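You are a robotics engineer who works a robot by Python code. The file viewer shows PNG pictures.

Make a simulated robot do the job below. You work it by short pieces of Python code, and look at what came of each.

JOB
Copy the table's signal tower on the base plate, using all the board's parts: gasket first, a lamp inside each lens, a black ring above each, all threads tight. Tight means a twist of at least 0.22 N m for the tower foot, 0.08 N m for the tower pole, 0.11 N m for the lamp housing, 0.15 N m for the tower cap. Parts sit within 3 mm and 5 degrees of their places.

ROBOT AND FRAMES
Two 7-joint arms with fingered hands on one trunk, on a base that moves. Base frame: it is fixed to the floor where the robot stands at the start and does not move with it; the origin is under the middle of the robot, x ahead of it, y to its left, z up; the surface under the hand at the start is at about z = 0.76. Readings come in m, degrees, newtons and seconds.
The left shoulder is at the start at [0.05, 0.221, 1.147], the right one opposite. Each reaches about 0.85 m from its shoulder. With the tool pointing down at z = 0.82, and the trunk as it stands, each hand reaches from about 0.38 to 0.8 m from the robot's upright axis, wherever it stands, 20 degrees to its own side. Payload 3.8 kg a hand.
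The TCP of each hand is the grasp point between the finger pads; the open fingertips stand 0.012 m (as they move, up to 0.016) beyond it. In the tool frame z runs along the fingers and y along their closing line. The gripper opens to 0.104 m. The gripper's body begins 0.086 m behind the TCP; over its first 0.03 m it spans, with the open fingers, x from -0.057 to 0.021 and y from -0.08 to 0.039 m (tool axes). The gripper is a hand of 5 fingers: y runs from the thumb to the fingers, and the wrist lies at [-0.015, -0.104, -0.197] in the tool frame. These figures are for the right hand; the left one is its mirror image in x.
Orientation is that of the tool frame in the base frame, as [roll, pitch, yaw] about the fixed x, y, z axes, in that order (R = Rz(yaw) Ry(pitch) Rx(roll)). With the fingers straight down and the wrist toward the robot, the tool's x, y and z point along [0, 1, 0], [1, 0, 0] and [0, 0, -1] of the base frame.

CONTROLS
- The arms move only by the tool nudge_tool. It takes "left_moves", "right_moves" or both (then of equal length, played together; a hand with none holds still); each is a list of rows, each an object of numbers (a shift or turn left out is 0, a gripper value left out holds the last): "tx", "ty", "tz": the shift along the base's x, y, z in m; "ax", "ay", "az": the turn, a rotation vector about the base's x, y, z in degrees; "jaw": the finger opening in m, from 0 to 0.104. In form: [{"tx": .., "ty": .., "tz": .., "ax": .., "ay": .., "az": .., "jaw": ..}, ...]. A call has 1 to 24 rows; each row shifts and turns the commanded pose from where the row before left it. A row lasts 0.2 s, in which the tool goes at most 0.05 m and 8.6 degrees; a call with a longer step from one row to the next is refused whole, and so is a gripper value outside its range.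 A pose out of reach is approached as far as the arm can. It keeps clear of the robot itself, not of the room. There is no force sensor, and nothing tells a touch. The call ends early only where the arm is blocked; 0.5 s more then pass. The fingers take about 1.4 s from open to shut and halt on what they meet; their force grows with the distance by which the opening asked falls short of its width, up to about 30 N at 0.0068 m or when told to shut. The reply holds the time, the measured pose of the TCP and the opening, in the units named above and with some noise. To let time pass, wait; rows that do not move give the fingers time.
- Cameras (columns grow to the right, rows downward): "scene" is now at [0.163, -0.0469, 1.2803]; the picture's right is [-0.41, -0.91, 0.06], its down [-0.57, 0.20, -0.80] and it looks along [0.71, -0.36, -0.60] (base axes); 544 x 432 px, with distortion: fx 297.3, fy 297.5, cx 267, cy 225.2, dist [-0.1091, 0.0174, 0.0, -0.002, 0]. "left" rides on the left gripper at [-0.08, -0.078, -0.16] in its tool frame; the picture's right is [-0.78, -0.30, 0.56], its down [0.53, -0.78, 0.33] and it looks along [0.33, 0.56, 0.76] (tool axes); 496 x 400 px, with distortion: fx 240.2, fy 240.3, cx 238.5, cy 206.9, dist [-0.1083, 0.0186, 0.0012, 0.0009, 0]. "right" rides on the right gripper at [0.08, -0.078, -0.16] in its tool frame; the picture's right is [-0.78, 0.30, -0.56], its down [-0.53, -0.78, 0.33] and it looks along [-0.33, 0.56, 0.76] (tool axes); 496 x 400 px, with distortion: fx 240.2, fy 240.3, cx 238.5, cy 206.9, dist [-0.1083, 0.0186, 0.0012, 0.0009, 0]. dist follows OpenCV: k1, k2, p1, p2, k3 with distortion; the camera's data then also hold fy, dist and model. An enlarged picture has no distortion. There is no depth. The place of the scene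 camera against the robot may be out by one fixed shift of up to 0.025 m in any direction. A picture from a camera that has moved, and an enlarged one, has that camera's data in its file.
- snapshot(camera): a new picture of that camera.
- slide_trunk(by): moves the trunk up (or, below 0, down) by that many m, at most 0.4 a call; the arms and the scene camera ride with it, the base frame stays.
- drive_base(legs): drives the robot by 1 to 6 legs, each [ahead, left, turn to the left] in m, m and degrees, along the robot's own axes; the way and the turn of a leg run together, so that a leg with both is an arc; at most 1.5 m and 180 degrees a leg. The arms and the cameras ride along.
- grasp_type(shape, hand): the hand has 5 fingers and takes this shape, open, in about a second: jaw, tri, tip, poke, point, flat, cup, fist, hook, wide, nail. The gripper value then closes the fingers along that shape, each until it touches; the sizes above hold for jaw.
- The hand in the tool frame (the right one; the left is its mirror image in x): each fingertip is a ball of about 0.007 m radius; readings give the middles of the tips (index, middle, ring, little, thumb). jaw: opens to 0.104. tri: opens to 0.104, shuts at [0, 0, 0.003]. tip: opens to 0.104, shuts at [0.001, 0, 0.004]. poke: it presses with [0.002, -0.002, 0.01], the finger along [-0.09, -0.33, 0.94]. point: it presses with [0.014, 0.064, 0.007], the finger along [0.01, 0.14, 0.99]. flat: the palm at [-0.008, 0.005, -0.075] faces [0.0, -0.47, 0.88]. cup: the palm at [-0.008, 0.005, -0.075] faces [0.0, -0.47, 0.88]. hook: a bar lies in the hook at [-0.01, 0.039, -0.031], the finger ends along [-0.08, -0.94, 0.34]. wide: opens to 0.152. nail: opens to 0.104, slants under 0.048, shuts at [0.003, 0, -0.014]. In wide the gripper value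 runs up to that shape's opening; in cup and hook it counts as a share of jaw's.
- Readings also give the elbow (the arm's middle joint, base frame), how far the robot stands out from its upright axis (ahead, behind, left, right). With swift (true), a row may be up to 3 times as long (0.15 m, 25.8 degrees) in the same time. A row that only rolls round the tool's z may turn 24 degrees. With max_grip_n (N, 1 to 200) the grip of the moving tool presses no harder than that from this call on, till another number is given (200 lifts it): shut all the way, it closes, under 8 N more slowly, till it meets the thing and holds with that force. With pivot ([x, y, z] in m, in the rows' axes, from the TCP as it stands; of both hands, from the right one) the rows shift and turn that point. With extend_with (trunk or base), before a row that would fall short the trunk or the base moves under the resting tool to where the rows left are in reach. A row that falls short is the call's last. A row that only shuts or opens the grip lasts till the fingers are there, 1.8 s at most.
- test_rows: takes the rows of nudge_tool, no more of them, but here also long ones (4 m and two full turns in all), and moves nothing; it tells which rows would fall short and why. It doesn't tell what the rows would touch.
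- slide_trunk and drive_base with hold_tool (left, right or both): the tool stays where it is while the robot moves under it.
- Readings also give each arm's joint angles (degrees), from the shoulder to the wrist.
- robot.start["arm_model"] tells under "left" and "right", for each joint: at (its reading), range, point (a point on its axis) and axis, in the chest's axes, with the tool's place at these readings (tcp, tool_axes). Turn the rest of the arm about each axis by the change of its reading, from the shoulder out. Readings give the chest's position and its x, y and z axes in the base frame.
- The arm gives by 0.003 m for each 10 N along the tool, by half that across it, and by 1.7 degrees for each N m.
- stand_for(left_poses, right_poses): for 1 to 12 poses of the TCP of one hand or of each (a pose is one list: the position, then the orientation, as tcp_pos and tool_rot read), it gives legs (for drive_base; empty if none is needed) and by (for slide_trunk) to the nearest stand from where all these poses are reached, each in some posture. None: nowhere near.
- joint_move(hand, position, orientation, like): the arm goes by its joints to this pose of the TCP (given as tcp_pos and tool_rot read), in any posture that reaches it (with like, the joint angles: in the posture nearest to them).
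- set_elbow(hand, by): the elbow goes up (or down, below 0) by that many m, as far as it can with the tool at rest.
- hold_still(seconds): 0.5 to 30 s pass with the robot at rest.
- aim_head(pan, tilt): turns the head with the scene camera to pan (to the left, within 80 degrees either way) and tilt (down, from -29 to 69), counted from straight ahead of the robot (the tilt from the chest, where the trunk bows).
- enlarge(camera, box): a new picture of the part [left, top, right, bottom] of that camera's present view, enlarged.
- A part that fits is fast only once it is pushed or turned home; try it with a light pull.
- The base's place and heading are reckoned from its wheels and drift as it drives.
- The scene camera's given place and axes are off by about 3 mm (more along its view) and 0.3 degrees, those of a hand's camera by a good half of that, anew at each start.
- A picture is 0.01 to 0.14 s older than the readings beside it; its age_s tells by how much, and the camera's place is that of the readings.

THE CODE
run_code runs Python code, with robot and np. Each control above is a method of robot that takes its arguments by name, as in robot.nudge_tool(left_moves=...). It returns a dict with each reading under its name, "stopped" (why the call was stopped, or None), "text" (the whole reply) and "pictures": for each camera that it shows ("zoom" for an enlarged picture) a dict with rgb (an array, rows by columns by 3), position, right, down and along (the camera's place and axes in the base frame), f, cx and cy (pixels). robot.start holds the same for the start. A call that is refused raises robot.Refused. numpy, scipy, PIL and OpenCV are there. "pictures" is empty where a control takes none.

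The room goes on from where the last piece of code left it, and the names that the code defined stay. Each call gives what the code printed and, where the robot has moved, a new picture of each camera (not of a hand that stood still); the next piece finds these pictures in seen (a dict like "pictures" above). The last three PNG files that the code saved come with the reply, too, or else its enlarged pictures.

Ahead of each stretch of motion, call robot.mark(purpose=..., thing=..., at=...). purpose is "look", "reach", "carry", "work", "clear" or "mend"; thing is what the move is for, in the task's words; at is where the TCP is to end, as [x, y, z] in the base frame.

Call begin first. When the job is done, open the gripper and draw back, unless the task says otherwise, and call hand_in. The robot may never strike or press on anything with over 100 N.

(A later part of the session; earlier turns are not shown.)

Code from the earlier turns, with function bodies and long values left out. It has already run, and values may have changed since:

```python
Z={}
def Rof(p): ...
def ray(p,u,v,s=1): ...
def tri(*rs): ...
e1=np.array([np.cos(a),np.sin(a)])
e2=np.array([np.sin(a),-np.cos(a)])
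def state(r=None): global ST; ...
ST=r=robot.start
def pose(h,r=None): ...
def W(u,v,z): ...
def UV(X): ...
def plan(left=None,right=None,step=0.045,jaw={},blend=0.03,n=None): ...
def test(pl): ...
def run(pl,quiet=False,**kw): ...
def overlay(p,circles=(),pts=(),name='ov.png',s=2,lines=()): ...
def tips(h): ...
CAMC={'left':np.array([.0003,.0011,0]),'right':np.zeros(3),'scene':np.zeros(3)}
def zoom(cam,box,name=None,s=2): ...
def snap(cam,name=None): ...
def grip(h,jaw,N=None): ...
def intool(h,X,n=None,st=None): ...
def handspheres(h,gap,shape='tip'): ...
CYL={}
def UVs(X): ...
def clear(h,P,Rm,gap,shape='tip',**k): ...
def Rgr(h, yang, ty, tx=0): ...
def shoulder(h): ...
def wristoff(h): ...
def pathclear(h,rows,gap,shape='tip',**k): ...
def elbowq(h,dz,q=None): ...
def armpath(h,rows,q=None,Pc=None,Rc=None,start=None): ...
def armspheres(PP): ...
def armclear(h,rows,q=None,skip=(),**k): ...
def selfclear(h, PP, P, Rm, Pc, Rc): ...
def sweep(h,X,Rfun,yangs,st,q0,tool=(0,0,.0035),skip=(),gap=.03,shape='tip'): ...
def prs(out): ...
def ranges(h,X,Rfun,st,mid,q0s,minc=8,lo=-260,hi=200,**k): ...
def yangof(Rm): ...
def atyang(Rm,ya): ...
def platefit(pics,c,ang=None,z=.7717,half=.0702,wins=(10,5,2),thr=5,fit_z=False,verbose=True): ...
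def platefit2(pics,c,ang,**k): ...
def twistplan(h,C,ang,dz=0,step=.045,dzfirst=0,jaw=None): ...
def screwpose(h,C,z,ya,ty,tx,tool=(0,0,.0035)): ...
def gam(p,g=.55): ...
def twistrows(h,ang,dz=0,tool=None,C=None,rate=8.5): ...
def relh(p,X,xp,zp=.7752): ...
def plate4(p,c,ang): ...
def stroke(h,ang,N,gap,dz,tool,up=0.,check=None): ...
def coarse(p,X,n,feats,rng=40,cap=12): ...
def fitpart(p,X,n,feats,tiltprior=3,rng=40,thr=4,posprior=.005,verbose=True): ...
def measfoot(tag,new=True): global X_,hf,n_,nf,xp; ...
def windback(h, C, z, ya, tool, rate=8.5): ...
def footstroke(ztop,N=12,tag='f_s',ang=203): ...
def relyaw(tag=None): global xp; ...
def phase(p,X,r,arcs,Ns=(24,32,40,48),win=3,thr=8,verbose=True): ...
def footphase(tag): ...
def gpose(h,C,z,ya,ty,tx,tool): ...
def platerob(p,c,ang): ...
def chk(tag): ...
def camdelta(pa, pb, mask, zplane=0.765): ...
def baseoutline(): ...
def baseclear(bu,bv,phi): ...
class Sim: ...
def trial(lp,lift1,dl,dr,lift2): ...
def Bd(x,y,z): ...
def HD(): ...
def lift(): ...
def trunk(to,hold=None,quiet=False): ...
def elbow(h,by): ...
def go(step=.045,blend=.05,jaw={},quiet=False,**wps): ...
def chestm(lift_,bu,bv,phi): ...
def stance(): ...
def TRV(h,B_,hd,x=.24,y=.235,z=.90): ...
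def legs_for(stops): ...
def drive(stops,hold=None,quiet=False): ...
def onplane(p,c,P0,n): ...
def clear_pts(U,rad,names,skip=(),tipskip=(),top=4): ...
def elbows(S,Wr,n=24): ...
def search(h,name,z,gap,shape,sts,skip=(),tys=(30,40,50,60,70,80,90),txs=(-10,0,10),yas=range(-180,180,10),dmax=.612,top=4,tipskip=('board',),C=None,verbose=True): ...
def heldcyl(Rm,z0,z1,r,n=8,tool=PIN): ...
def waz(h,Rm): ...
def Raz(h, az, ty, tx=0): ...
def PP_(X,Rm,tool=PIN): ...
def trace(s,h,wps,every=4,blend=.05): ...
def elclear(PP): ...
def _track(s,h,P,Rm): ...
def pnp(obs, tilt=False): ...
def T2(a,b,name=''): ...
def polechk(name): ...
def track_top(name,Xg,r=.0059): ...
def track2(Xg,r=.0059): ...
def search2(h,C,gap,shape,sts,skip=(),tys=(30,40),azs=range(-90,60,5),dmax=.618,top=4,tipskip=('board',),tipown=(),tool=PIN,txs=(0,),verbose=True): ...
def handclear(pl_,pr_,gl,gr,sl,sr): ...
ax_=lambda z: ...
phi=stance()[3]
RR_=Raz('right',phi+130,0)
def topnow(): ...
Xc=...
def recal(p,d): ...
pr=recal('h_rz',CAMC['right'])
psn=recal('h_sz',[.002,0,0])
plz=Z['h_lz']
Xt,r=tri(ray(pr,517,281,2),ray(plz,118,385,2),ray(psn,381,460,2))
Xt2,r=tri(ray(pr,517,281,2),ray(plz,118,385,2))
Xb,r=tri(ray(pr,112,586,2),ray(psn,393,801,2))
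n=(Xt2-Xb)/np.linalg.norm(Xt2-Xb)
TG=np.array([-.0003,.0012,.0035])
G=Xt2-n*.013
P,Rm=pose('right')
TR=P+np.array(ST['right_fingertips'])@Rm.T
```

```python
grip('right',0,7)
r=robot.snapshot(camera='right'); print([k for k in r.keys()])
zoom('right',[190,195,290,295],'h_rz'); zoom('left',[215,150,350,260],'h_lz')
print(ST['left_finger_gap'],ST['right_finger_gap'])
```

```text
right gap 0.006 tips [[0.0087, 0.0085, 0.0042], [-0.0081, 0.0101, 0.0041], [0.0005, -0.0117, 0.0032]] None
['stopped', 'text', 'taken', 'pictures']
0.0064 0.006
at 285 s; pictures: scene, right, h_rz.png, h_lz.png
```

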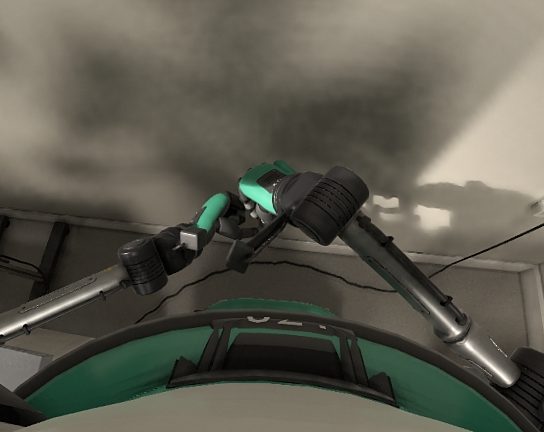

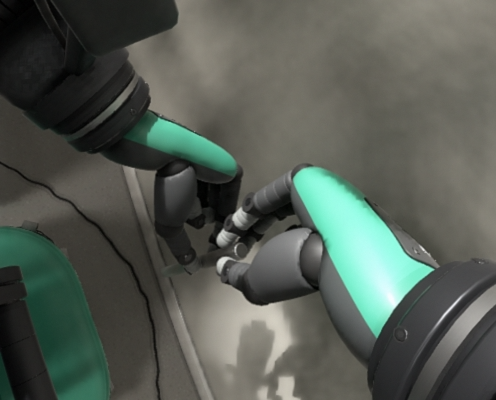

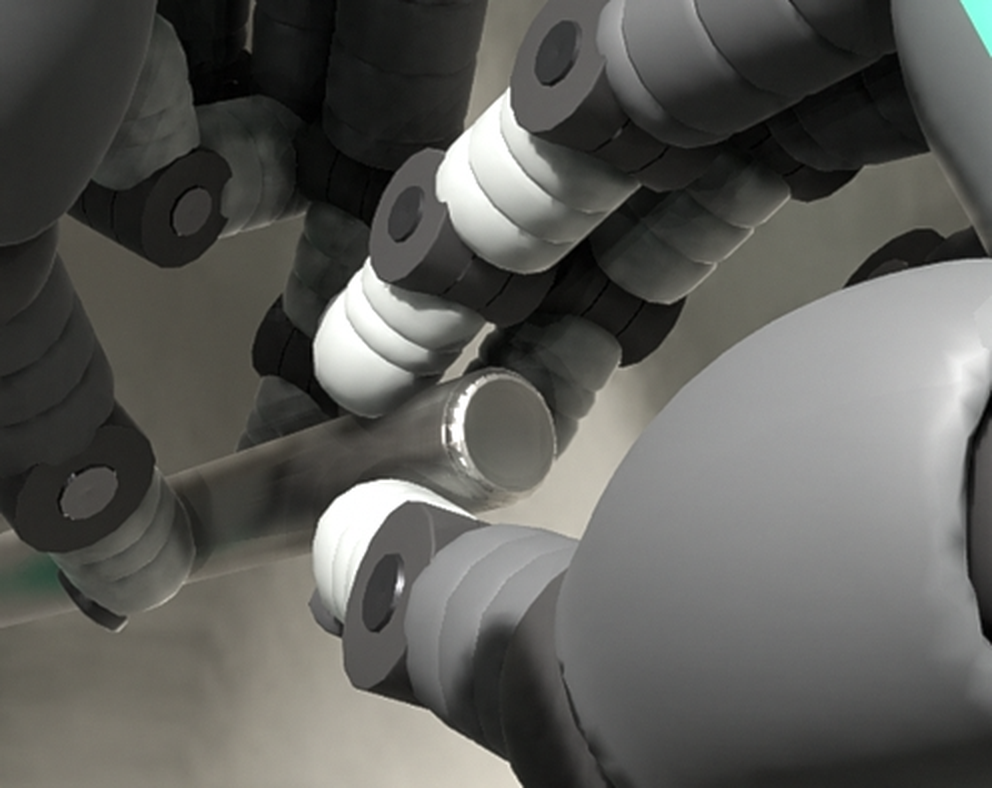

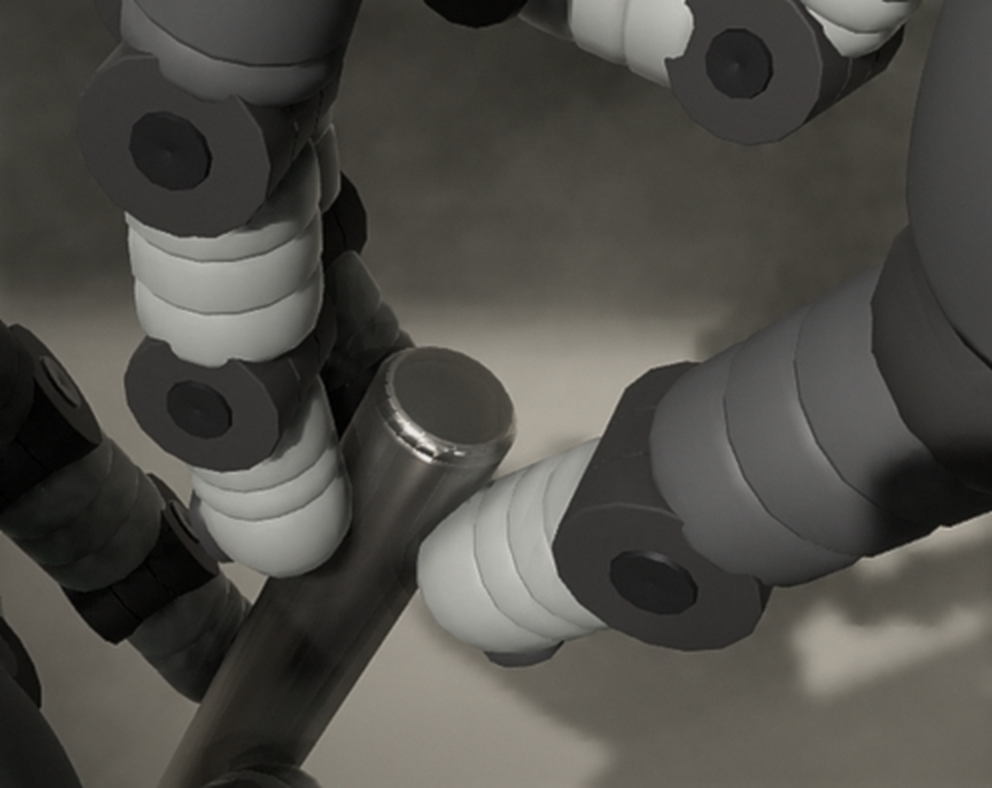

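```python
grip('left',.028)
zoom('right',[135,195,290,320],'h_rz'); zoom('left',[215,150,350,260],'h_lz'); print(ST['right_finger_gap'],ST['right_fingertips'])
```

```text
left gap 0.0273 tips [[-0.0002, 0.021, 0.0037], [0.0071, -0.0048, -0.0472], [-0.0003, -0.0223, 0.004]] None
0.0056 [[0.0087, 0.0085, 0.0042], [-0.009, 0.0091, 0.0041], [-0.0243, -0.0048, -0.0646], [-0.0369, -0.0066, -0.0696], [0.0005, -0.0117, 0.0032]]
at 287 s; pictures: scene, left, h_rz.png, h_lz.png
```

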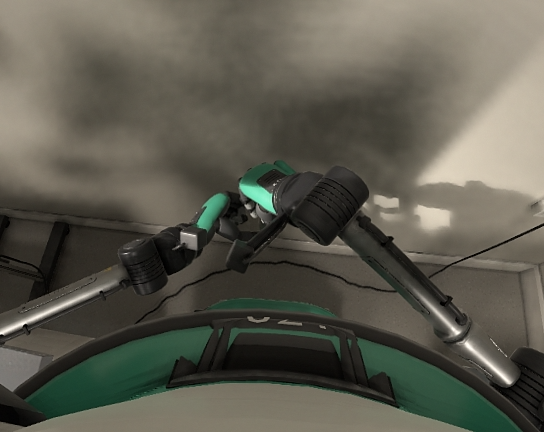

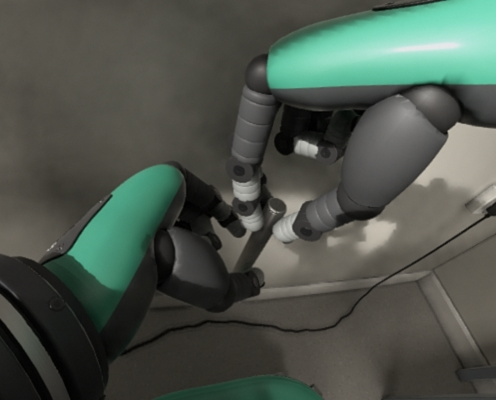

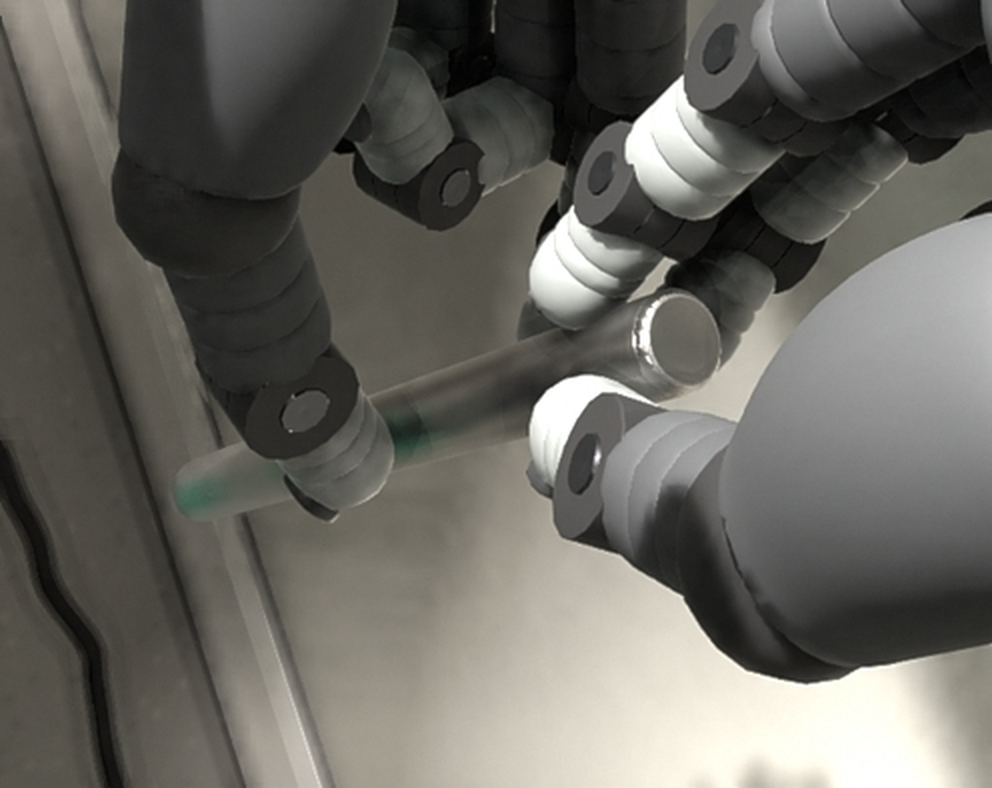

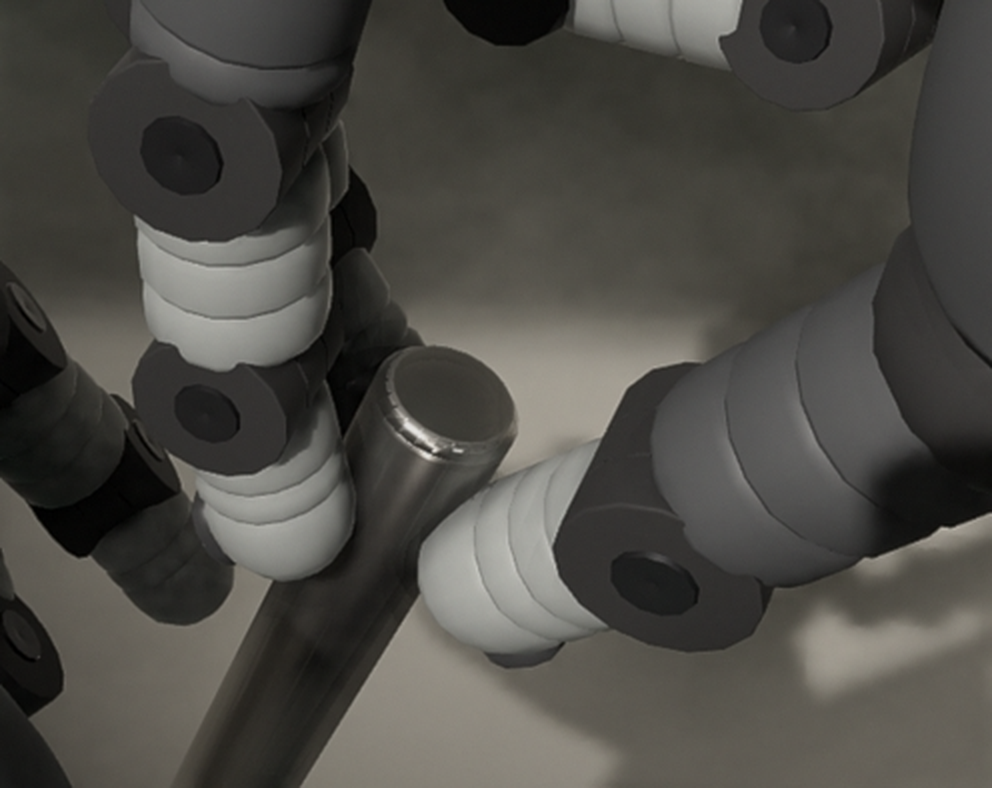

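```python
CYL.pop('pole')
HO=W(.9178,.1342,.789); P,Rm=pose('left'); zb=Rm[:,2]*[1,1,0]; zb/=np.linalg.norm(zb)
RT=Raz('right',phi+170,0); WRT=[PP_(Bd(.33,-.20,.765),RT)]
for az,ty,lf in [(-35,35,-.04),(-35,40,-.02),(-33,40,.01),(-38,35,-.06)]:
    Rh=Raz('left',az,ty); zh=Rh[:,2]*[1,1,0]; zh/=np.linalg.norm(zh)
    s=Sim(gap=.05,shape='tri',skip=('housing',)); s.arms('back',left=[(P-zb*.06+[0,0,-.005],Rm)])
    WI=[PP_(W(1.45,-.24,.78),Raz('left',55,45)),PP_(W(1.22,-.15,.83),Raz('left',5,40)),PP_(W(1.04,.0,.835),Raz('left',-25,ty)),PP_(HO-zh*.055+[0,0,.02],Rh)]
    s.arms('in',left=WI,right=WRT); print(az,ty,lf); s.rep(6)
    s.trunk('tr',lf,hold=('left',)); s.arms('g',left=[PP_(HO-zh*.03,Rh),PP_(HO,Rh)]); s.arms('up',left=[PP_(HO+[0,0,.018],Rh)]); s.rep(7)
```

```text
-35 35 -0.04
  err 0.0001 [(-38.2, 'dash', 'l', 'fore', 'in'), (17.0, 'audio', 'r', 'elbow', 'in'), (18.3, 'self', 'r', '', 'back'), (21.0, 'hood', 'l', 'wrist', 'in'), (30.2, 'acrL', 'l', 'fore', 'in'), (36.3, 'table', 'l', 'tip', 'in')]
   left [-28.  39.  73.  63.  -2. -72. 122.] el uv [1.43 0.12 0.98] body [-0.07  0.43]
   right [-23.  41. -11. 142.   5. -68.  39.] el uv [2.27 0.07 0.95] body [-0.04 -0.41]
  err 0.0050 [(-38.4, 'dash', 'l', 'fore', 'up'), (4.3, 'board', 'l', 'tip', 'g'), (14.0, 'hood', 'l', 'wrist', 'up'), (14.8, 'polesock', 'l', 'thumb', 'g'), (15.4, 'audio', 'r', 'elbow', 'tr'), (16.3, 'table', 'l', 'tip', 'g'), (21.5, 'rod', 'l', 'tip', 'up')]
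   left [-26.  54.  77.  44.   3. -67. 117.] el uv [1.38 0.08 0.98] body [-0.02  0.47]
   right [-23.  41. -10. 144.   4. -67.  39.] el uv [2.27 0.07 0.9 ] body [-0.04 -0.41]
-35 40 -0.02
  err 0.0001 [(-26.3, 'dash', 'l', 'fore', 'in'), (17.0, 'audio', 'r', 'elbow', 'in'), (18.3, 'self', 'r', '', 'back'), (33.9, 'hood', 'l', 'cam', 'in'), (35.6, 'table', 'l', 'tip', 'in'), (38.0, 'acrL', 'l', 'fore', 'in')]
   left [-26.  38.  72.  65.  -6. -71. 129.] el uv [1.44 0.12 0.97] body [-0.06  0.42]
   right [-23.  41. -11. 142.   5. -68.  39.] el uv [2.27 0.07 0.95] body [-0.04 -0.41]
  err 0.0001 [(-29.9, 'dash', 'l', 'fore', 'up'), (3.6, 'board', 'l', 'tip', 'g'), (13.9, 'polesock', 'l', 'thumb', 'g'), (15.6, 'audio', 'r', 'elbow', 'tr'), (15.6, 'table', 'l', 'tip', 'g'), (21.5, 'rod', 'l', 'tip', 'up'), (33.9, 'hood', 'l', 'cam', 'tr')]
   left [-23.  52.  73.  44.  -3. -64. 126.] el uv [1.39 0.08 0.99] body [-0.02  0.47]
   right [-24.  42. -10. 144.   4. -67.  40.] el uv [2.27 0.07 0.92] body [-0.04 -0.41]
-33 40 0.01
  err 0.0001 [(-26.2, 'dash', 'l', 'fore', 'in'), (17.0, 'audio', 'r', 'elbow', 'in'), (18.3, 'self', 'r', '', 'back'), (29.5, 'hood', 'l', 'cam', 'in'), (33.3, 'acrL', 'l', 'fore', 'in'), (35.6, 'table', 'l', 'tip', 'in')]
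   left [-27.  37.  73.  66.  -5. -69. 127.] el uv [1.44 0.13 0.97] body [-0.07  0.42]
   right [-23.  41. -11. 142.   5. -68.  39.] el uv [2.27 0.07 0.95] body [-0.04 -0.41]
  err 0.0001 [(-33.6, 'dash', 'l', 'fore', 'up'), (3.6, 'board', 'l', 'tip', 'g'), (15.0, 'polesock', 'l', 'thumb', 'g'), (15.6, 'table', 'l', 'tip', 'g'), (17.0, 'audio', 'r', 'elbow', 'tr'), (19.2, 'hood', 'l', 'wrist', 'up'), (21.5, 'rod', 'l', 'tip', 'up')]
   left [-21.  52.  68.  39.  -5. -58. 127.] el uv [1.39 0.07 1.01] body [-0.02  0.47]
   right [-23.  41. -11. 142.   5. -68.  39.] el uv [2.27 0.07 0.95] body [-0.04 -0.41]
-38 35 -0.06
  err 0.0001 [(-37.0, 'dash', 'l', 'fore', 'in'), (17.0, 'audio', 'r', 'elbow', 'in'), (18.3, 'self', 'r', '', 'back'), (24.1, 'hood', 'l', 'wrist', 'in'), (36.3, 'table', 'l', 'tip', 'in'), (37.4, 'acrL', 'l', 'fore', 'in')]
   left [-26.  41.  72.  61.  -3. -74. 124.] el uv [1.42 0.11 0.98] body [-0.06  0.43]
   right [-23.  41. -11. 142.   5. -68.  39.] el uv [2.27 0.07 0.95] body [-0.04 -0.41]
  err 0.0122 [(-33.7, 'dash', 'l', 'fore', 'tr'), (4.3, 'board', 'l', 'tip', 'g'), (13.2, 'polesock', 'l', 'thumb', 'g'), (15.3, 'audio', 'r', 'elbow', 'tr'), (16.3, 'table', 'l', 'tip', 'g'), (20.0, 'hood', 'l', 'wrist', 'up'), (21.5, 'rod', 'l', 'tip', 'up')]
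   left [-26.  56.  80.  44.   3. -70. 117.] el uv [1.38 0.07 0.97] body [-0.01  0.48]
   right [-23.  41. -10. 144.   4. -67.  39.] el uv [2.26 0.06 0.88] body [-0.03 -0.41]
at 287 s; pictures: none, as the robot has not moved
```

```python
WRT=[PP_(Bd(.32,-.19,.70),RT)]
for az,ty,lf,de in [(-35,40,-.08,0),(-35,40,-.08,-.06),(-35,40,-.13,0),(-35,40,-.13,-.05),(-40,40,-.13,0),(-35,40,-.19,0),(-35,35,-.13,-.05),(-35,35,-.19,-.03)]:
    Rh=Raz('left',az,ty); zh=Rh[:,2]*[1,1,0]; zh/=np.linalg.norm(zh)
    s=Sim(gap=.05,shape='tri',skip=('housing',)); s.arms('back',left=[(P-zb*.06+[0,0,-.005],Rm)])
    WI=[PP_(W(1.45,-.24,.78),Raz('left',55,45)),PP_(W(1.22,-.16,.82),Raz('left',5,40)),PP_(W(1.06,-.06,.825),Raz('left',-25,ty))]
    s.arms('in',left=WI,right=WRT); s.trunk('tr',lf,hold=('left',))
    if de: s.elbow('el','left',de)
    print('==',az,ty,lf,de); s.rep(4)
    s.arms('g',left=[PP_(HO-zh*.055+[0,0,.015],Rh),PP_(HO-zh*.03,Rh),PP_(HO,Rh)]); s.arms('up',left=[PP_(HO+[0,0,.018],Rh)]); s.worst={k:v for k,v in s.worst.items() if k[1]=='l' and v[1]!='tip'}; s.rep(5)
```

```text
== -35 40 -0.08 0
  err 0.0001 [(18.1, 'self', 'r', '', 'in'), (25.0, 'audio', 'r', 'elbow', 'tr'), (30.3, 'table', 'l', 'elbow', 'tr'), (44.8, 'screen', 'l', 'shoulder', 'tr')]
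   left [ -17.   35.   67.  103.   -6. -100.  123.] el uv [1.44 0.08 0.86] body [-0.03  0.41]
   right [-26.  40. -16. 138.  -8. -57.  44.] el uv [2.26 0.08 0.86] body [-0.05 -0.4 ]
  err 0.0001 [(-8.2, 'dash', 'l', 'fore', 'up'), (13.9, 'polesock', 'l', 'thumb', 'g'), (39.6, 'hood', 'l', 'cam', 'g'), (70.5, 'screen', 'l', 'shoulder', 'g'), (178.9, 'self', 'l', '', 'g')]
   left [-23.  51.  85.  53.  -3. -70. 116.] el uv [1.39 0.07 0.93] body [-0.01  0.47]
   right [-26.  40. -16. 138.  -8. -57.  44.] el uv [2.26 0.08 0.86] body [-0.05 -0.4 ]
== -35 40 -0.08 -0.06
  err 0.0001 [(-20.6, 'table', 'l', 'elbow', 'el'), (18.1, 'self', 'r', '', 'in'), (25.0, 'audio', 'r', 'elbow', 'tr'), (44.8, 'screen', 'l', 'shoulder', 'tr')]
   left [ 14.  24.  71. 103. -32. -92.  98.] el uv [ 1.48 -0.03  0.8 ] body [0.09 0.37]
   right [-26.  40. -16. 138.  -8. -57.  44.] el uv [2.26 0.08 0.86] body [-0.05 -0.4 ]
  err 0.0001 [(-16.9, 'table', 'l', 'elbow', 'g'), (4.7, 'dash', 'l', 'wr', 'g'), (13.8, 'polesock', 'l', 'thumb', 'g'), (39.6, 'hood', 'l', 'cam', 'g'), (70.5, 'screen', 'l', 'shoulder', 'g')]
   left [  3.  51.  96.  53. -29. -66. 102.] el uv [1.39 0.01 0.9 ] body [0.05 0.47]
   right [-26.  40. -16. 138.  -8. -57.  44.] el uv [2.26 0.08 0.86] body [-0.05 -0.4 ]
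== -35 40 -0.13 0
  err 0.0002 [(-10.7, 'table', 'l', 'elbow', 'tr'), (18.1, 'self', 'r', '', 'in'), (22.9, 'audio', 'r', 'elbow', 'tr'), (44.8, 'screen', 'l', 'shoulder', 'tr')]
   left [ -16.   38.   76.  107.   -1. -105.  117.] el uv [1.43 0.07 0.82] body [-0.01  0.42]
   right [-28.  40. -13. 143. -11. -56.  45.] el uv [2.26 0.07 0.82] body [-0.04 -0.4 ]
  err 0.0001 [(-10.6, 'table', 'l', 'elbow', 'g'), (4.7, 'dash', 'l', 'wr', 'g'), (13.8, 'polesock', 'l', 'thumb', 'g'), (39.6, 'hood', 'l', 'cam', 'g'), (112.9, 'screen', 'l', 'shoulder', 'g')]
   left [-24.  53.  95.  55.  -1. -74. 109.] el uv [1.38 0.06 0.88] body [-0.    0.47]
   right [-28.  40. -13. 143. -11. -56.  45.] el uv [2.26 0.07 0.82] body [-0.04 -0.4 ]
== -35 40 -0.13 -0.05
  err 0.0002 [(-56.0, 'table', 'l', 'elbow', 'el'), (18.1, 'self', 'r', '', 'in'), (22.9, 'audio', 'r', 'elbow', 'tr'), (44.8, 'screen', 'l', 'shoulder', 'tr')]
   left [   7.   33.   75.  107.  -20. -102.  100.] el uv [ 1.45 -0.01  0.77] body [0.06 0.41]
   right [-28.  40. -13. 143. -11. -56.  45.] el uv [2.26 0.07 0.82] body [-0.04 -0.4 ]
  err 0.0001 [(-57.7, 'table', 'l', 'elbow', 'g'), (4.7, 'dash', 'l', 'wr', 'g'), (13.8, 'polesock', 'l', 'thumb', 'g'), (39.6, 'hood', 'l', 'cam', 'g'), (112.9, 'screen', 'l', 'shoulder', 'g')]
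   left [ -4.  54. 101.  55. -19. -72.  99.] el uv [1.38 0.02 0.86] body [0.04 0.48]
   right [-28.  40. -13. 143. -11. -56.  45.] el uv [2.26 0.07 0.82] body [-0.04 -0.4 ]
== -40 40 -0.13 0
  err 0.0002 [(-10.7, 'table', 'l', 'elbow', 'tr'), (18.1, 'self', 'r', '', 'in'), (22.9, 'audio', 'r', 'elbow', 'tr'), (44.8, 'screen', 'l', 'shoulder', 'tr')]
   left [ -16.   38.   76.  107.   -1. -105.  117.] el uv [1.43 0.07 0.82] body [-0.01  0.42]
   right [-28.  40. -13. 143. -11. -56.  45.] el uv [2.26 0.07 0.82] body [-0.04 -0.4 ]
  err 0.0001 [(-10.3, 'table', 'l', 'elbow', 'g'), (10.7, 'dash', 'l', 'fore', 'up'), (11.2, 'polesock', 'l', 'thumb', 'g'), (112.9, 'screen', 'l', 'shoulder', 'g'), (193.0, 'self', 'l', '', 'g')]
   left [-23.  56.  94.  51.  -4. -77. 114.] el uv [1.38 0.05 0.89] body [0.01 0.48]
   right [-28.  40. -13. 143. -11. -56.  45.] el uv [2.26 0.07 0.82] body [-0.04 -0.4 ]
== -35 40 -0.19 0
  err 0.0216 [(-56.6, 'table', 'l', 'elbow', 'tr'), (18.1, 'self', 'r', '', 'in'), (22.7, 'audio', 'r', 'elbow', 'tr'), (44.8, 'screen', 'l', 'shoulder', 'tr')]
   left [ -15.   43.   89.  107.    4. -110.  110.] el uv [1.41 0.05 0.77] body [0.01 0.44]
   right [-29.  33. -10. 144. -15. -51.  40.] el uv [2.23 0.08 0.75] body [-0.05 -0.37]
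  err 0.0001 [(-57.1, 'table', 'l', 'elbow', 'g'), (4.7, 'dash', 'l', 'wr', 'g'), (13.8, 'polesock', 'l', 'thumb', 'g'), (39.6, 'hood', 'l', 'cam', 'g'), (123.5, 'screen', 'l', 'cam', 'g')]
   left [-26.  57. 110.  53.   0. -78. 101.] el uv [1.37 0.03 0.84] body [0.02 0.48]
   right [-29.  33. -10. 144. -15. -51.  40.] el uv [2.23 0.08 0.75] body [-0.05 -0.37]
== -35 35 -0.13 -0.05
  err 0.0002 [(-46.3, 'table', 'l', 'elbow', 'el'), (18.1, 'self', 'r', '', 'in'), (22.9, 'audio', 'r', 'elbow', 'tr'), (44.8, 'screen', 'l', 'shoulder', 'tr')]
   left [   5.   36.   76.  105.  -16. -105.   95.] el uv [ 1.44 -0.    0.78] body [0.06 0.42]
   right [-28.  40. -13. 143. -11. -56.  45.] el uv [2.26 0.07 0.82] body [-0.04 -0.4 ]
  err 0.0001 [(-48.3, 'table', 'l', 'elbow', 'g'), (-3.0, 'dash', 'l', 'wr', 'g'), (14.0, 'hood', 'l', 'wrist', 'up'), (14.8, 'polesock', 'l', 'thumb', 'g'), (112.9, 'screen', 'l', 'shoulder', 'g')]
   left [ -7.  57. 103.  51. -17. -74.  93.] el uv [1.37 0.02 0.88] body [0.04 0.48]
   right [-28.  40. -13. 143. -11. -56.  45.] el uv [2.26 0.07 0.82] body [-0.04 -0.4 ]
== -35 35 -0.19 -0.03
  err 0.0216 [(-69.7, 'table', 'l', 'elbow', 'el'), (18.1, 'self', 'r', '', 'in'), (22.7, 'audio', 'r', 'elbow', 'tr'), (44.8, 'screen', 'l', 'shoulder', 'tr')]
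   left [  -2.   45.   88.  105.   -4. -112.   95.] el uv [1.4  0.01 0.75] body [0.05 0.45]
   right [-29.  33. -10. 144. -15. -51.  40.] el uv [2.23 0.08 0.75] body [-0.05 -0.37]
  err 0.0001 [(-75.0, 'table', 'l', 'elbow', 'g'), (-3.0, 'dash', 'l', 'wr', 'g'), (14.0, 'hood', 'l', 'wrist', 'up'), (14.7, 'polesock', 'l', 'thumb', 'g'), (120.1, 'screen', 'l', 'cam', 'g')]
   left [-17.  63. 117.  47. -10. -78.  89.] el uv [1.36 0.01 0.85] body [0.05 0.49]
   right [-29.  33. -10. 144. -15. -51.  40.] el uv [2.23 0.08 0.75] body [-0.05 -0.37]
at 287 s; pictures: none, as the robot has not moved
```

```python
X,r=tri(ray(Z['p_a'],62,110,2),ray(Z['f_far'],597,44,2)); print('dash corner',UV(X),r)
def only(s,h='l',notip=True): s.worst={k:v for k,v in s.worst.items() if k[1] in (h,'') and not(notip and v[1]=='tip')}; return s
for az,ty,lf,bu,bv in [(-42,40,.01,1.83,.0425),(-42,40,-.03,1.83,.03),(-45,40,-.03,1.83,.03),(-48,40,-.03,1.825,.03),(-45,35,-.03,1.82,.03),(-45,40,-.06,1.83,.03),(-45,40,-.03,1.84,.0425)]:
    Rh=Raz('left',az,ty); zh=Rh[:,2]*[1,1,0]; zh/=np.linalg.norm(zh)
    s=Sim(gap=.047,shape='tri',skip=('housing',)); s.arms('back',left=[(P-zb*.06+[0,0,-.005],Rm)],right=WRT)
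    s.drive('d',bu,bv,phi); s.trunk('tr',lf)
    WI=[PP_(W(1.45,-.24,.78),Raz('left',55,45)),PP_(W(1.22,-.16,.82),Raz('left',5,40)),PP_(W(1.02,-.02,.83),Raz('left',-32,ty))]
    s.arms('in',left=WI); s.elbow('el','left',-.2)
    print('==',az,ty,lf,bu,bv); only(s).rep(4)
    s.arms('g',left=[PP_(HO-zh*.055+[0,0,.02],Rh),PP_(HO-zh*.03,Rh),PP_(HO,Rh)]); s.arms('up',left=[PP_(HO+[0,0,.018],Rh)]); only(s).rep(6)
```

```text
dash corner [1.1871 0.0654 0.9772] [2.1, 2.1]
== -42 40 0.01 1.83 0.0425
  err 0.0001 [(25.7, 'screen', 'l', 'shoulder', 'd'), (41.9, 'self', 'l', '', 'in'), (50.9, 'cab', '', 'base', 'd'), (61.4, 'cord', '', 'base', 'back')]
   left [ 14.  20.  73.  88. -44. -79. 110.] el uv [ 1.48 -0.03  0.9 ] body [0.08 0.35]
   right [-24.  39. -19. 132.  -4. -58.  43.] el uv [2.23 0.08 0.94] body [-0.05 -0.4 ]
  err 0.0002 [(-5.2, 'dash', 'l', 'fore', 'up'), (11.5, 'polesock', 'l', 'thumb', 'g'), (25.7, 'screen', 'l', 'shoulder', 'g'), (50.9, 'cab', '', 'base', 'g'), (125.1, 'self', 'l', '', 'g'), (172.3, 'screen', '', 'head', 'g')]
   left [  6.  46.  88.  45. -43. -63. 120.] el uv [1.38 0.01 0.98] body [0.04 0.45]
   right [-24.  39. -19. 132.  -4. -58.  43.] el uv [2.23 0.08 0.94] body [-0.05 -0.4 ]
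== -42 40 -0.03 1.83 0.03
  err 0.0318 [(-104.6, 'self', 'l', '', 'in'), (17.8, 'screen', 'l', 'shoulder', 'tr'), (23.1, 'table', 'l', 'elbow', 'in'), (41.0, 'cord', '', 'base', 'd')]
   left [ 16.  22.  76.  94. -42. -82. 102.] el uv [ 1.47 -0.05  0.85] body [0.1  0.36]
   right [-24.  40. -17. 135.  -6. -58.  44.] el uv [2.23 0.07 0.91] body [-0.05 -0.4 ]
  err 0.0001 [(11.4, 'polesock', 'l', 'thumb', 'g'), (11.6, 'dash', 'l', 'fore', 'up'), (22.2, 'screen', 'l', 'shoulder', 'g'), (41.0, 'cord', '', 'base', 'g'), (133.0, 'self', 'l', '', 'g'), (167.5, 'screen', '', 'head', 'g')]
   left [  7.  46.  93.  52. -41. -66. 111.] el uv [ 1.38 -0.    0.93] body [0.05 0.45]
   right [-24.  40. -17. 135.  -6. -58.  44.] el uv [2.23 0.07 0.91] body [-0.05 -0.4 ]
== -45 40 -0.03 1.83 0.03
  err 0.0318 [(-104.6, 'self', 'l', '', 'in'), (17.8, 'screen', 'l', 'shoulder', 'tr'), (23.1, 'table', 'l', 'elbow', 'in'), (41.0, 'cord', '', 'base', 'd')]
   left [ 16.  22.  76.  94. -42. -82. 102.] el uv [ 1.47 -0.05  0.85] body [0.1  0.36]
   right [-24.  40. -17. 135.  -6. -58.  44.] el uv [2.23 0.07 0.91] body [-0.05 -0.4 ]
  err 0.0001 [(10.2, 'polesock', 'l', 'thumb', 'g'), (14.7, 'dash', 'l', 'fore', 'up'), (22.2, 'screen', 'l', 'shoulder', 'g'), (41.0, 'cord', '', 'base', 'g'), (133.4, 'self', 'l', '', 'g'), (167.5, 'screen', '', 'head', 'g')]
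   left [  8.  48.  93.  49. -43. -67. 115.] el uv [ 1.37 -0.01  0.94] body [0.05 0.46]
   right [-24.  40. -17. 135.  -6. -58.  44.] el uv [2.23 0.07 0.91] body [-0.05 -0.4 ]
== -48 40 -0.03 1.825 0.03
  err 0.0332 [(-105.2, 'self', 'l', '', 'in'), (13.7, 'screen', 'l', 'shoulder', 'tr'), (19.0, 'table', 'l', 'elbow', 'in'), (39.2, 'cord', '', 'base', 'd')]
   left [ 16.  21.  76.  95. -41. -83. 102.] el uv [ 1.47 -0.05  0.85] body [0.09 0.35]
   right [-24.  40. -17. 135.  -6. -58.  44.] el uv [2.23 0.07 0.91] body [-0.05 -0.4 ]
  err 0.0001 [(9.2, 'polesock', 'l', 'thumb', 'g'), (18.3, 'screen', 'l', 'shoulder', 'g'), (19.8, 'dash', 'l', 'fore', 'up'), (39.2, 'cord', '', 'base', 'g'), (130.1, 'self', 'l', '', 'g'), (162.6, 'screen', '', 'head', 'g')]
   left [  9.  48.  92.  49. -45. -70. 118.] el uv [ 1.36 -0.01  0.94] body [0.06 0.46]
   right [-24.  40. -17. 135.  -6. -58.  44.] el uv [2.23 0.07 0.91] body [-0.05 -0.4 ]
== -45 35 -0.03 1.82 0.03
  err 0.0346 [(-105.9, 'self', 'l', '', 'in'), (9.8, 'screen', 'l', 'shoulder', 'tr'), (22.0, 'table', 'l', 'elbow', 'in'), (38.0, 'cord', '', 'base', 'd')]
   left [ 16.  23.  77.  95. -38. -86.  96.] el uv [ 1.46 -0.05  0.86] body [0.09 0.36]
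   right [-24.  40. -17. 135.  -6. -58.  44.] el uv [2.22 0.07 0.91] body [-0.05 -0.4 ]
  err 0.0001 [(9.0, 'dash', 'l', 'fore', 'up'), (11.2, 'polesock', 'l', 'thumb', 'g'), (14.5, 'screen', 'l', 'shoulder', 'g'), (38.0, 'cord', '', 'base', 'g'), (136.3, 'self', 'l', '', 'g'), (157.6, 'screen', '', 'head', 'g')]
   left [  7.  47.  94.  52. -40. -71. 107.] el uv [ 1.36 -0.01  0.94] body [0.05 0.46]
   right [-24.  40. -17. 135.  -6. -58.  44.] el uv [2.22 0.07 0.91] body [-0.05 -0.4 ]
== -45 40 -0.06 1.83 0.03
  err 0.0624 [(-104.3, 'self', 'l', '', 'in'), (17.9, 'screen', 'l', 'shoulder', 'tr'), (25.3, 'table', 'l', 'elbow', 'el'), (41.0, 'cord', '', 'base', 'd')]
   left [ 18.  24.  77.  97. -40. -86.  98.] el uv [ 1.46 -0.06  0.83] body [0.1  0.37]
   right [-25.  40. -16. 137.  -7. -58.  44.] el uv [2.23 0.06 0.88] body [-0.05 -0.4 ]
  err 0.0001 [(10.2, 'polesock', 'l', 'thumb', 'g'), (25.5, 'dash', 'l', 'fore', 'up'), (36.9, 'screen', 'l', 'shoulder', 'g'), (41.0, 'cord', '', 'base', 'g'), (144.3, 'self', 'l', '', 'g'), (166.6, 'screen', '', 'head', 'g')]
   left [ 10.  49.  95.  54. -42. -70. 110.] el uv [ 1.37 -0.02  0.91] body [0.06 0.46]
   right [-25.  40. -16. 137.  -7. -58.  44.] el uv [2.23 0.06 0.88] body [-0.05 -0.4 ]
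== -45 40 -0.03 1.84 0.0425
  err 0.0253 [(-106.1, 'self', 'l', '', 'in'), (21.6, 'table', 'l', 'elbow', 'in'), (32.8, 'screen', 'l', 'shoulder', 'tr'), (56.2, 'cord', '', 'base', 'd')]
   left [ 17.  24.  75.  91. -42. -83. 104.] el uv [ 1.47 -0.05  0.86] body [0.1  0.37]
   right [-24.  40. -17. 135.  -6. -58.  44.] el uv [2.24 0.08 0.91] body [-0.05 -0.4 ]
  err 0.0002 [(8.9, 'dash', 'l', 'fore', 'up'), (10.3, 'polesock', 'l', 'thumb', 'g'), (35.7, 'screen', 'l', 'shoulder', 'g'), (56.2, 'cord', '', 'base', 'g'), (142.5, 'self', 'l', '', 'g'), (178.3, 'screen', '', 'head', 'g')]
   left [  9.  51.  91.  44. -44. -67. 117.] el uv [ 1.37 -0.    0.95] body [0.06 0.47]
   right [-24.  40. -17. 135.  -6. -58.  44.] el uv [2.24 0.08 0.91] body [-0.05 -0.4 ]
at 287 s; pictures: none, as the robot has not moved
```

```python
for az,ty,lf,mid in [(-45,40,-.08,(1.0,-.01,.83)),(-47,40,-.09,(.99,.0,.83)),(-47,38,-.10,(.99,.0,.835)),(-47,40,-.07,(1.0,-.02,.83))]:
    Rh=Raz('left',az,ty); zh=Rh[:,2]*[1,1,0]; zh/=np.linalg.norm(zh)
    s=Sim(gap=.047,shape='tri',skip=('housing',)); s.arms('back',left=[(P-zb*.06+[0,0,-.005],Rm)],right=WRT)
    WI=[PP_(W(1.45,-.24,.78),Raz('left',55,45)),PP_(W(1.22,-.17,.82),Raz('left',5,40)),PP_(W(1.07,-.09,.83),Raz('left',-28,40)),PP_(W(*mid),Raz('left',-42,ty))]
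    s.arms('in',left=WI); s.trunk('tr',lf,hold=('left',)); s.elbow('el','left',-.2)
    print('==',az,ty,lf); only(s).rep(5)
    s.arms('g',left=[PP_(HO-zh*.06+[0,0,.025],Rh),PP_(HO-zh*.03,Rh),PP_(HO,Rh)]); s.arms('up',left=[PP_(HO+[0,0,.018],Rh)]); only(s).rep(5)
    s.held={'left':heldcyl(Rh,0,.222,.003,n=14)}; s.skip=('housing','rod'); s.gap=.034
    s.arms('out',blend=.03,left=[PP_(W(.965,.10,.812),Rh),PP_(W(1.0,.0,.815),Raz('left',-40,ty)),PP_(W(1.04,-.05,.815),Raz('left',-33,ty))]); only(s).rep(5)
    s.trunk('up',.1,hold=('left',)); tl=PP_(s.B(.26,.22,.82),Raz('left',phi+190,ty))
    s.arms('home',left=[PP_(W(1.22,-.15,.80),Raz('left',5,ty)),PP_(W(1.45,-.21,.80),Raz('left',55,ty)),tl]); only(s).rep(5)
```

```text
== -45 40 -0.08
  err 0.0001 [(27.0, 'table', 'l', 'elbow', 'el'), (44.8, 'screen', 'l', 'shoulder', 'tr'), (61.4, 'cord', '', 'base', 'back'), (61.6, 'self', 'l', '', 'back'), (90.2, 'dash', 'l', 'fore', 'in')]
   left [ 24.  38.  74.  79. -46. -90. 107.] el uv [ 1.43 -0.07  0.85] body [0.13 0.42]
   right [-26.  40. -16. 138.  -8. -57.  45.] el uv [2.26 0.08 0.86] body [-0.05 -0.4 ]
  err 0.0002 [(10.2, 'polesock', 'l', 'thumb', 'g'), (20.9, 'dash', 'l', 'fore', 'up'), (61.4, 'cord', '', 'base', 'g'), (67.3, 'hood', 'l', 'palm', 'g'), (70.5, 'screen', 'l', 'shoulder', 'g')]
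   left [ 12.  57.  95.  43. -44. -69. 112.] el uv [ 1.37 -0.01  0.92] body [0.07 0.48]
   right [-26.  40. -16. 138.  -8. -57.  45.] el uv [2.26 0.08 0.86] body [-0.05 -0.4 ]
  err 0.0001 [(19.3, 'table', 'l', 'elbow', 'out'), (32.6, 'dash', 'l', 'fore', 'out'), (43.6, 'hood', 'l', 'held', 'out'), (61.4, 'cord', '', 'base', 'out'), (70.5, 'screen', 'l', 'shoulder', 'out')]
   left [ 23.  27.  72.  94. -43. -89. 102.] el uv [ 1.47 -0.07  0.81] body [0.12 0.38]
   right [-26.  40. -16. 138.  -8. -57.  45.] el uv [2.26 0.08 0.86] body [-0.05 -0.4 ]
  err 0.0002 [(0.0, 'self', 'l', '', 'home'), (27.5, 'table', 'l', 'elbow', 'up'), (44.1, 'screen', 'l', 'upper', 'up'), (61.4, 'cord', '', 'base', 'up'), (128.0, 'dash', 'l', 'palm', 'up')]
   left [-59.  24.  -1. 134. -29. -26. 105.] el uv [1.52 0.25 1.1 ] body [-0.2   0.34]
   right [-23.  39. -20. 128.  -1. -59.  42.] el uv [2.25 0.08 1.03] body [-0.05 -0.4 ]
== -47 40 -0.09
  err 0.0001 [(23.8, 'table', 'l', 'elbow', 'el'), (44.8, 'screen', 'l', 'shoulder', 'tr'), (61.4, 'cord', '', 'base', 'back'), (61.6, 'self', 'l', '', 'back'), (77.5, 'dash', 'l', 'fore', 'tr')]
   left [ 25.  40.  76.  78. -46. -89. 106.] el uv [ 1.42 -0.07  0.84] body [0.13 0.43]
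   right [-26.  40. -15. 139.  -8. -57.  45.] el uv [2.26 0.07 0.85] body [-0.04 -0.4 ]
  err 0.0002 [(9.5, 'polesock', 'l', 'thumb', 'g'), (26.7, 'dash', 'l', 'fore', 'up'), (61.4, 'cord', '', 'base', 'g'), (70.7, 'hood', 'l', 'palm', 'g'), (77.5, 'screen', 'l', 'shoulder', 'g')]
   left [ 14.  59.  96.  41. -46. -70. 112.] el uv [ 1.36 -0.02  0.92] body [0.08 0.49]
   right [-26.  40. -15. 139.  -8. -57.  45.] el uv [2.26 0.07 0.85] body [-0.04 -0.4 ]
  err 0.0001 [(20.3, 'table', 'l', 'elbow', 'out'), (37.0, 'hood', 'l', 'held', 'out'), (61.4, 'cord', '', 'base', 'out'), (77.5, 'screen', 'l', 'shoulder', 'out'), (128.0, 'dash', 'l', 'palm', 'out')]
   left [ 24.  28.  73.  95. -43. -90. 100.] el uv [ 1.47 -0.08  0.8 ] body [0.13 0.38]
   right [-26.  40. -15. 139.  -8. -57.  45.] el uv [2.26 0.07 0.85] body [-0.04 -0.4 ]
  err 0.0002 [(0.0, 'self', 'l', '', 'home'), (26.7, 'table', 'l', 'elbow', 'up'), (43.1, 'screen', 'l', 'upper', 'up'), (61.4, 'cord', '', 'base', 'up'), (128.0, 'dash', 'l', 'palm', 'up')]
   left [-59.  24.  -1. 134. -29. -26. 105.] el uv [1.52 0.25 1.1 ] body [-0.2   0.34]
   right [-23.  39. -20. 128.  -1. -59.  42.] el uv [2.25 0.08 1.03] body [-0.05 -0.4 ]
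== -47 38 -0.1
  err 0.0002 [(21.1, 'table', 'l', 'elbow', 'el'), (44.8, 'screen', 'l', 'shoulder', 'tr'), (61.4, 'cord', '', 'base', 'back'), (61.6, 'self', 'l', '', 'back'), (67.7, 'dash', 'l', 'fore', 'tr')]
   left [ 26.  43.  77.  78. -44. -91. 102.] el uv [ 1.41 -0.07  0.84] body [0.13 0.44]
   right [-26.  40. -15. 140.  -9. -57.  45.] el uv [2.26 0.07 0.84] body [-0.04 -0.4 ]
  err 0.0001 [(9.9, 'polesock', 'l', 'thumb', 'g'), (26.2, 'dash', 'l', 'fore', 'up'), (61.4, 'cord', '', 'base', 'g'), (61.5, 'hood', 'l', 'palm', 'g'), (173.2, 'wall', '', 'head', 'g')]
   left [ 14.  61.  98.  41. -45. -71. 108.] el uv [ 1.36 -0.02  0.92] body [0.08 0.49]
   right [-26.  40. -15. 140.  -9. -57.  45.] el uv [2.26 0.07 0.84] body [-0.04 -0.4 ]
  err 0.0001 [(18.9, 'table', 'l', 'elbow', 'out'), (37.0, 'hood', 'l', 'held', 'out'), (61.4, 'cord', '', 'base', 'out'), (85.4, 'screen', 'l', 'shoulder', 'out'), (127.5, 'dash', 'l', 'palm', 'out')]
   left [ 25.  30.  73.  95. -41. -92.  96.] el uv [ 1.46 -0.08  0.79] body [0.13 0.39]
   right [-26.  40. -15. 140.  -9. -57.  45.] el uv [2.26 0.07 0.84] body [-0.04 -0.4 ]
  err 0.0002 [(0.0, 'self', 'l', '', 'home'), (23.4, 'table', 'l', 'elbow', 'up'), (42.3, 'screen', 'l', 'upper', 'up'), (61.4, 'cord', '', 'base', 'up'), (126.9, 'dash', 'l', 'wrist', 'home')]
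   left [-59.  24.  -1. 135. -25. -27.  99.] el uv [1.52 0.25 1.1 ] body [-0.2   0.34]
   right [-23.  39. -20. 128.  -1. -59.  42.] el uv [2.25 0.08 1.03] body [-0.05 -0.4 ]
== -47 40 -0.07
  err 0.0001 [(37.5, 'table', 'l', 'elbow', 'el'), (44.8, 'screen', 'l', 'shoulder', 'tr'), (61.4, 'cord', '', 'base', 'back'), (61.6, 'self', 'l', '', 'back'), (95.5, 'dash', 'l', 'fore', 'in')]
   left [ 25.  37.  73.  78. -47. -89. 110.] el uv [ 1.43 -0.07  0.86] body [0.13 0.42]
   right [-25.  40. -16. 137.  -7. -57.  44.] el uv [2.26 0.08 0.87] body [-0.05 -0.4 ]
  err 0.0001 [(9.5, 'polesock', 'l', 'thumb', 'g'), (19.3, 'dash', 'l', 'fore', 'up'), (61.4, 'cord', '', 'base', 'g'), (64.2, 'screen', 'l', 'shoulder', 'g'), (191.1, 'screen', '', 'head', 'g')]
   left [ 12.  59.  94.  38. -46. -68. 116.] el uv [ 1.37 -0.01  0.94] body [0.07 0.49]
   right [-25.  40. -16. 137.  -7. -57.  44.] el uv [2.26 0.08 0.87] body [-0.05 -0.4 ]
  err 0.0001 [(24.9, 'table', 'l', 'elbow', 'out'), (30.8, 'dash', 'l', 'fore', 'out'), (43.3, 'hood', 'l', 'held', 'out'), (61.4, 'cord', '', 'base', 'out'), (64.2, 'screen', 'l', 'shoulder', 'out')]
   left [ 23.  26.  72.  93. -44. -88. 103.] el uv [ 1.48 -0.07  0.82] body [0.12 0.37]
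   right [-25.  40. -16. 137.  -7. -57.  44.] el uv [2.26 0.08 0.87] body [-0.05 -0.4 ]
  err 0.0002 [(0.1, 'self', 'l', '', 'home'), (35.0, 'table', 'l', 'elbow', 'up'), (43.7, 'screen', 'l', 'upper', 'up'), (61.4, 'cord', '', 'base', 'up'), (128.0, 'dash', 'l', 'palm', 'up')]
   left [-59.  24.  -1. 134. -29. -25. 104.] el uv [1.52 0.25 1.1 ] body [-0.2   0.34]
   right [-23.  39. -20. 128.  -1. -59.  42.] el uv [2.25 0.08 1.03] body [-0.05 -0.4 ]
at 287 s; pictures: none, as the robot has not moved
```

```python
robot.mark(purpose='reach',thing='lamp housing',at=HO.tolist())
az,ty=-47,40; Rh=Raz('left',az,ty); zh=Rh[:,2]*[1,1,0]; zh/=np.linalg.norm(zh)
P,Rm=pose('left')
W1=[(P-zb*.06+[0,0,-.005],Rm),PP_(W(1.45,-.24,.78),Raz('left',55,45))]
W2=[PP_(W(1.22,-.17,.82),Raz('left',5,40)),PP_(W(1.07,-.09,.83),Raz('left',-28,40)),PP_(W(.99,.0,.83),Raz('left',-42,ty))]
pl=plan(left=W1,step=.045,blend=.04); n=len(pl['left_moves'])
pr_=plan(right=WRT,n=n-5); pl['right_moves']=[dict(tx=0.,ty=0.,tz=0.,ax=0.,ay=0.,az=0.)]*5+pr_['right_moves']
print(n,[round(np.linalg.norm([r['tx'],r['ty'],r['tz']]),3) for r in pl['left_moves'][:6]],test(pl)[:200])
if test(pl).startswith('every'):
    run(pl,quiet=True)
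    state(robot.grasp_type(shape='tri',hand='left'))
    go(left=W2,jaw={'left':.047},blend=.08)
print(ST['right_finger_gap'])
snap('left','q_a'); zoom('right',[135,195,290,320],'h_rz')
```

```text
14 [np.float64(0.017), np.float64(0.034), np.float64(0.034), np.float64(0.027), np.float64(0.027), np.float64(0.027)] every row is in reach
left fingertips at the last pose, as now bent (base frame): [[1.795, -0.426, 0.78], [1.793, -0.474, 0.81], [1.785, -0.491, 0.804], [1.78, -0.503, 0.8], [1.831, -0.45, 0.78]]
righ
left uvz [0.9936 0.0018 0.8313] rot [-179.3, 39.7, -28.6] gap 0.0467 q [-6.8, 43.8, 57.1, 65.5, -16.4, -89.9, 136.9] elbow [1.4123 0.0405 0.9647]
right uvz [ 2.0358 -0.2835  0.7051] rot [179.7, -0.1, 149.6] gap 0.0055 q [-24.2, 39.6, -18.0, 132.4, -3.7, -57.8, 43.1] elbow [2.2558 0.0792 0.9421]
t 294.5 base uv [1.8547 0.0425] hd 57.7 chest [1.9939, -0.8901, 1.1615] pitch 7.5 trunk [-0.235, 0.221] out [0.371, 0.39, 0.878, 0.476] stopped None
0.0055
at 294 s; pictures: scene, right, left, q_a.png, h_rz.png
```

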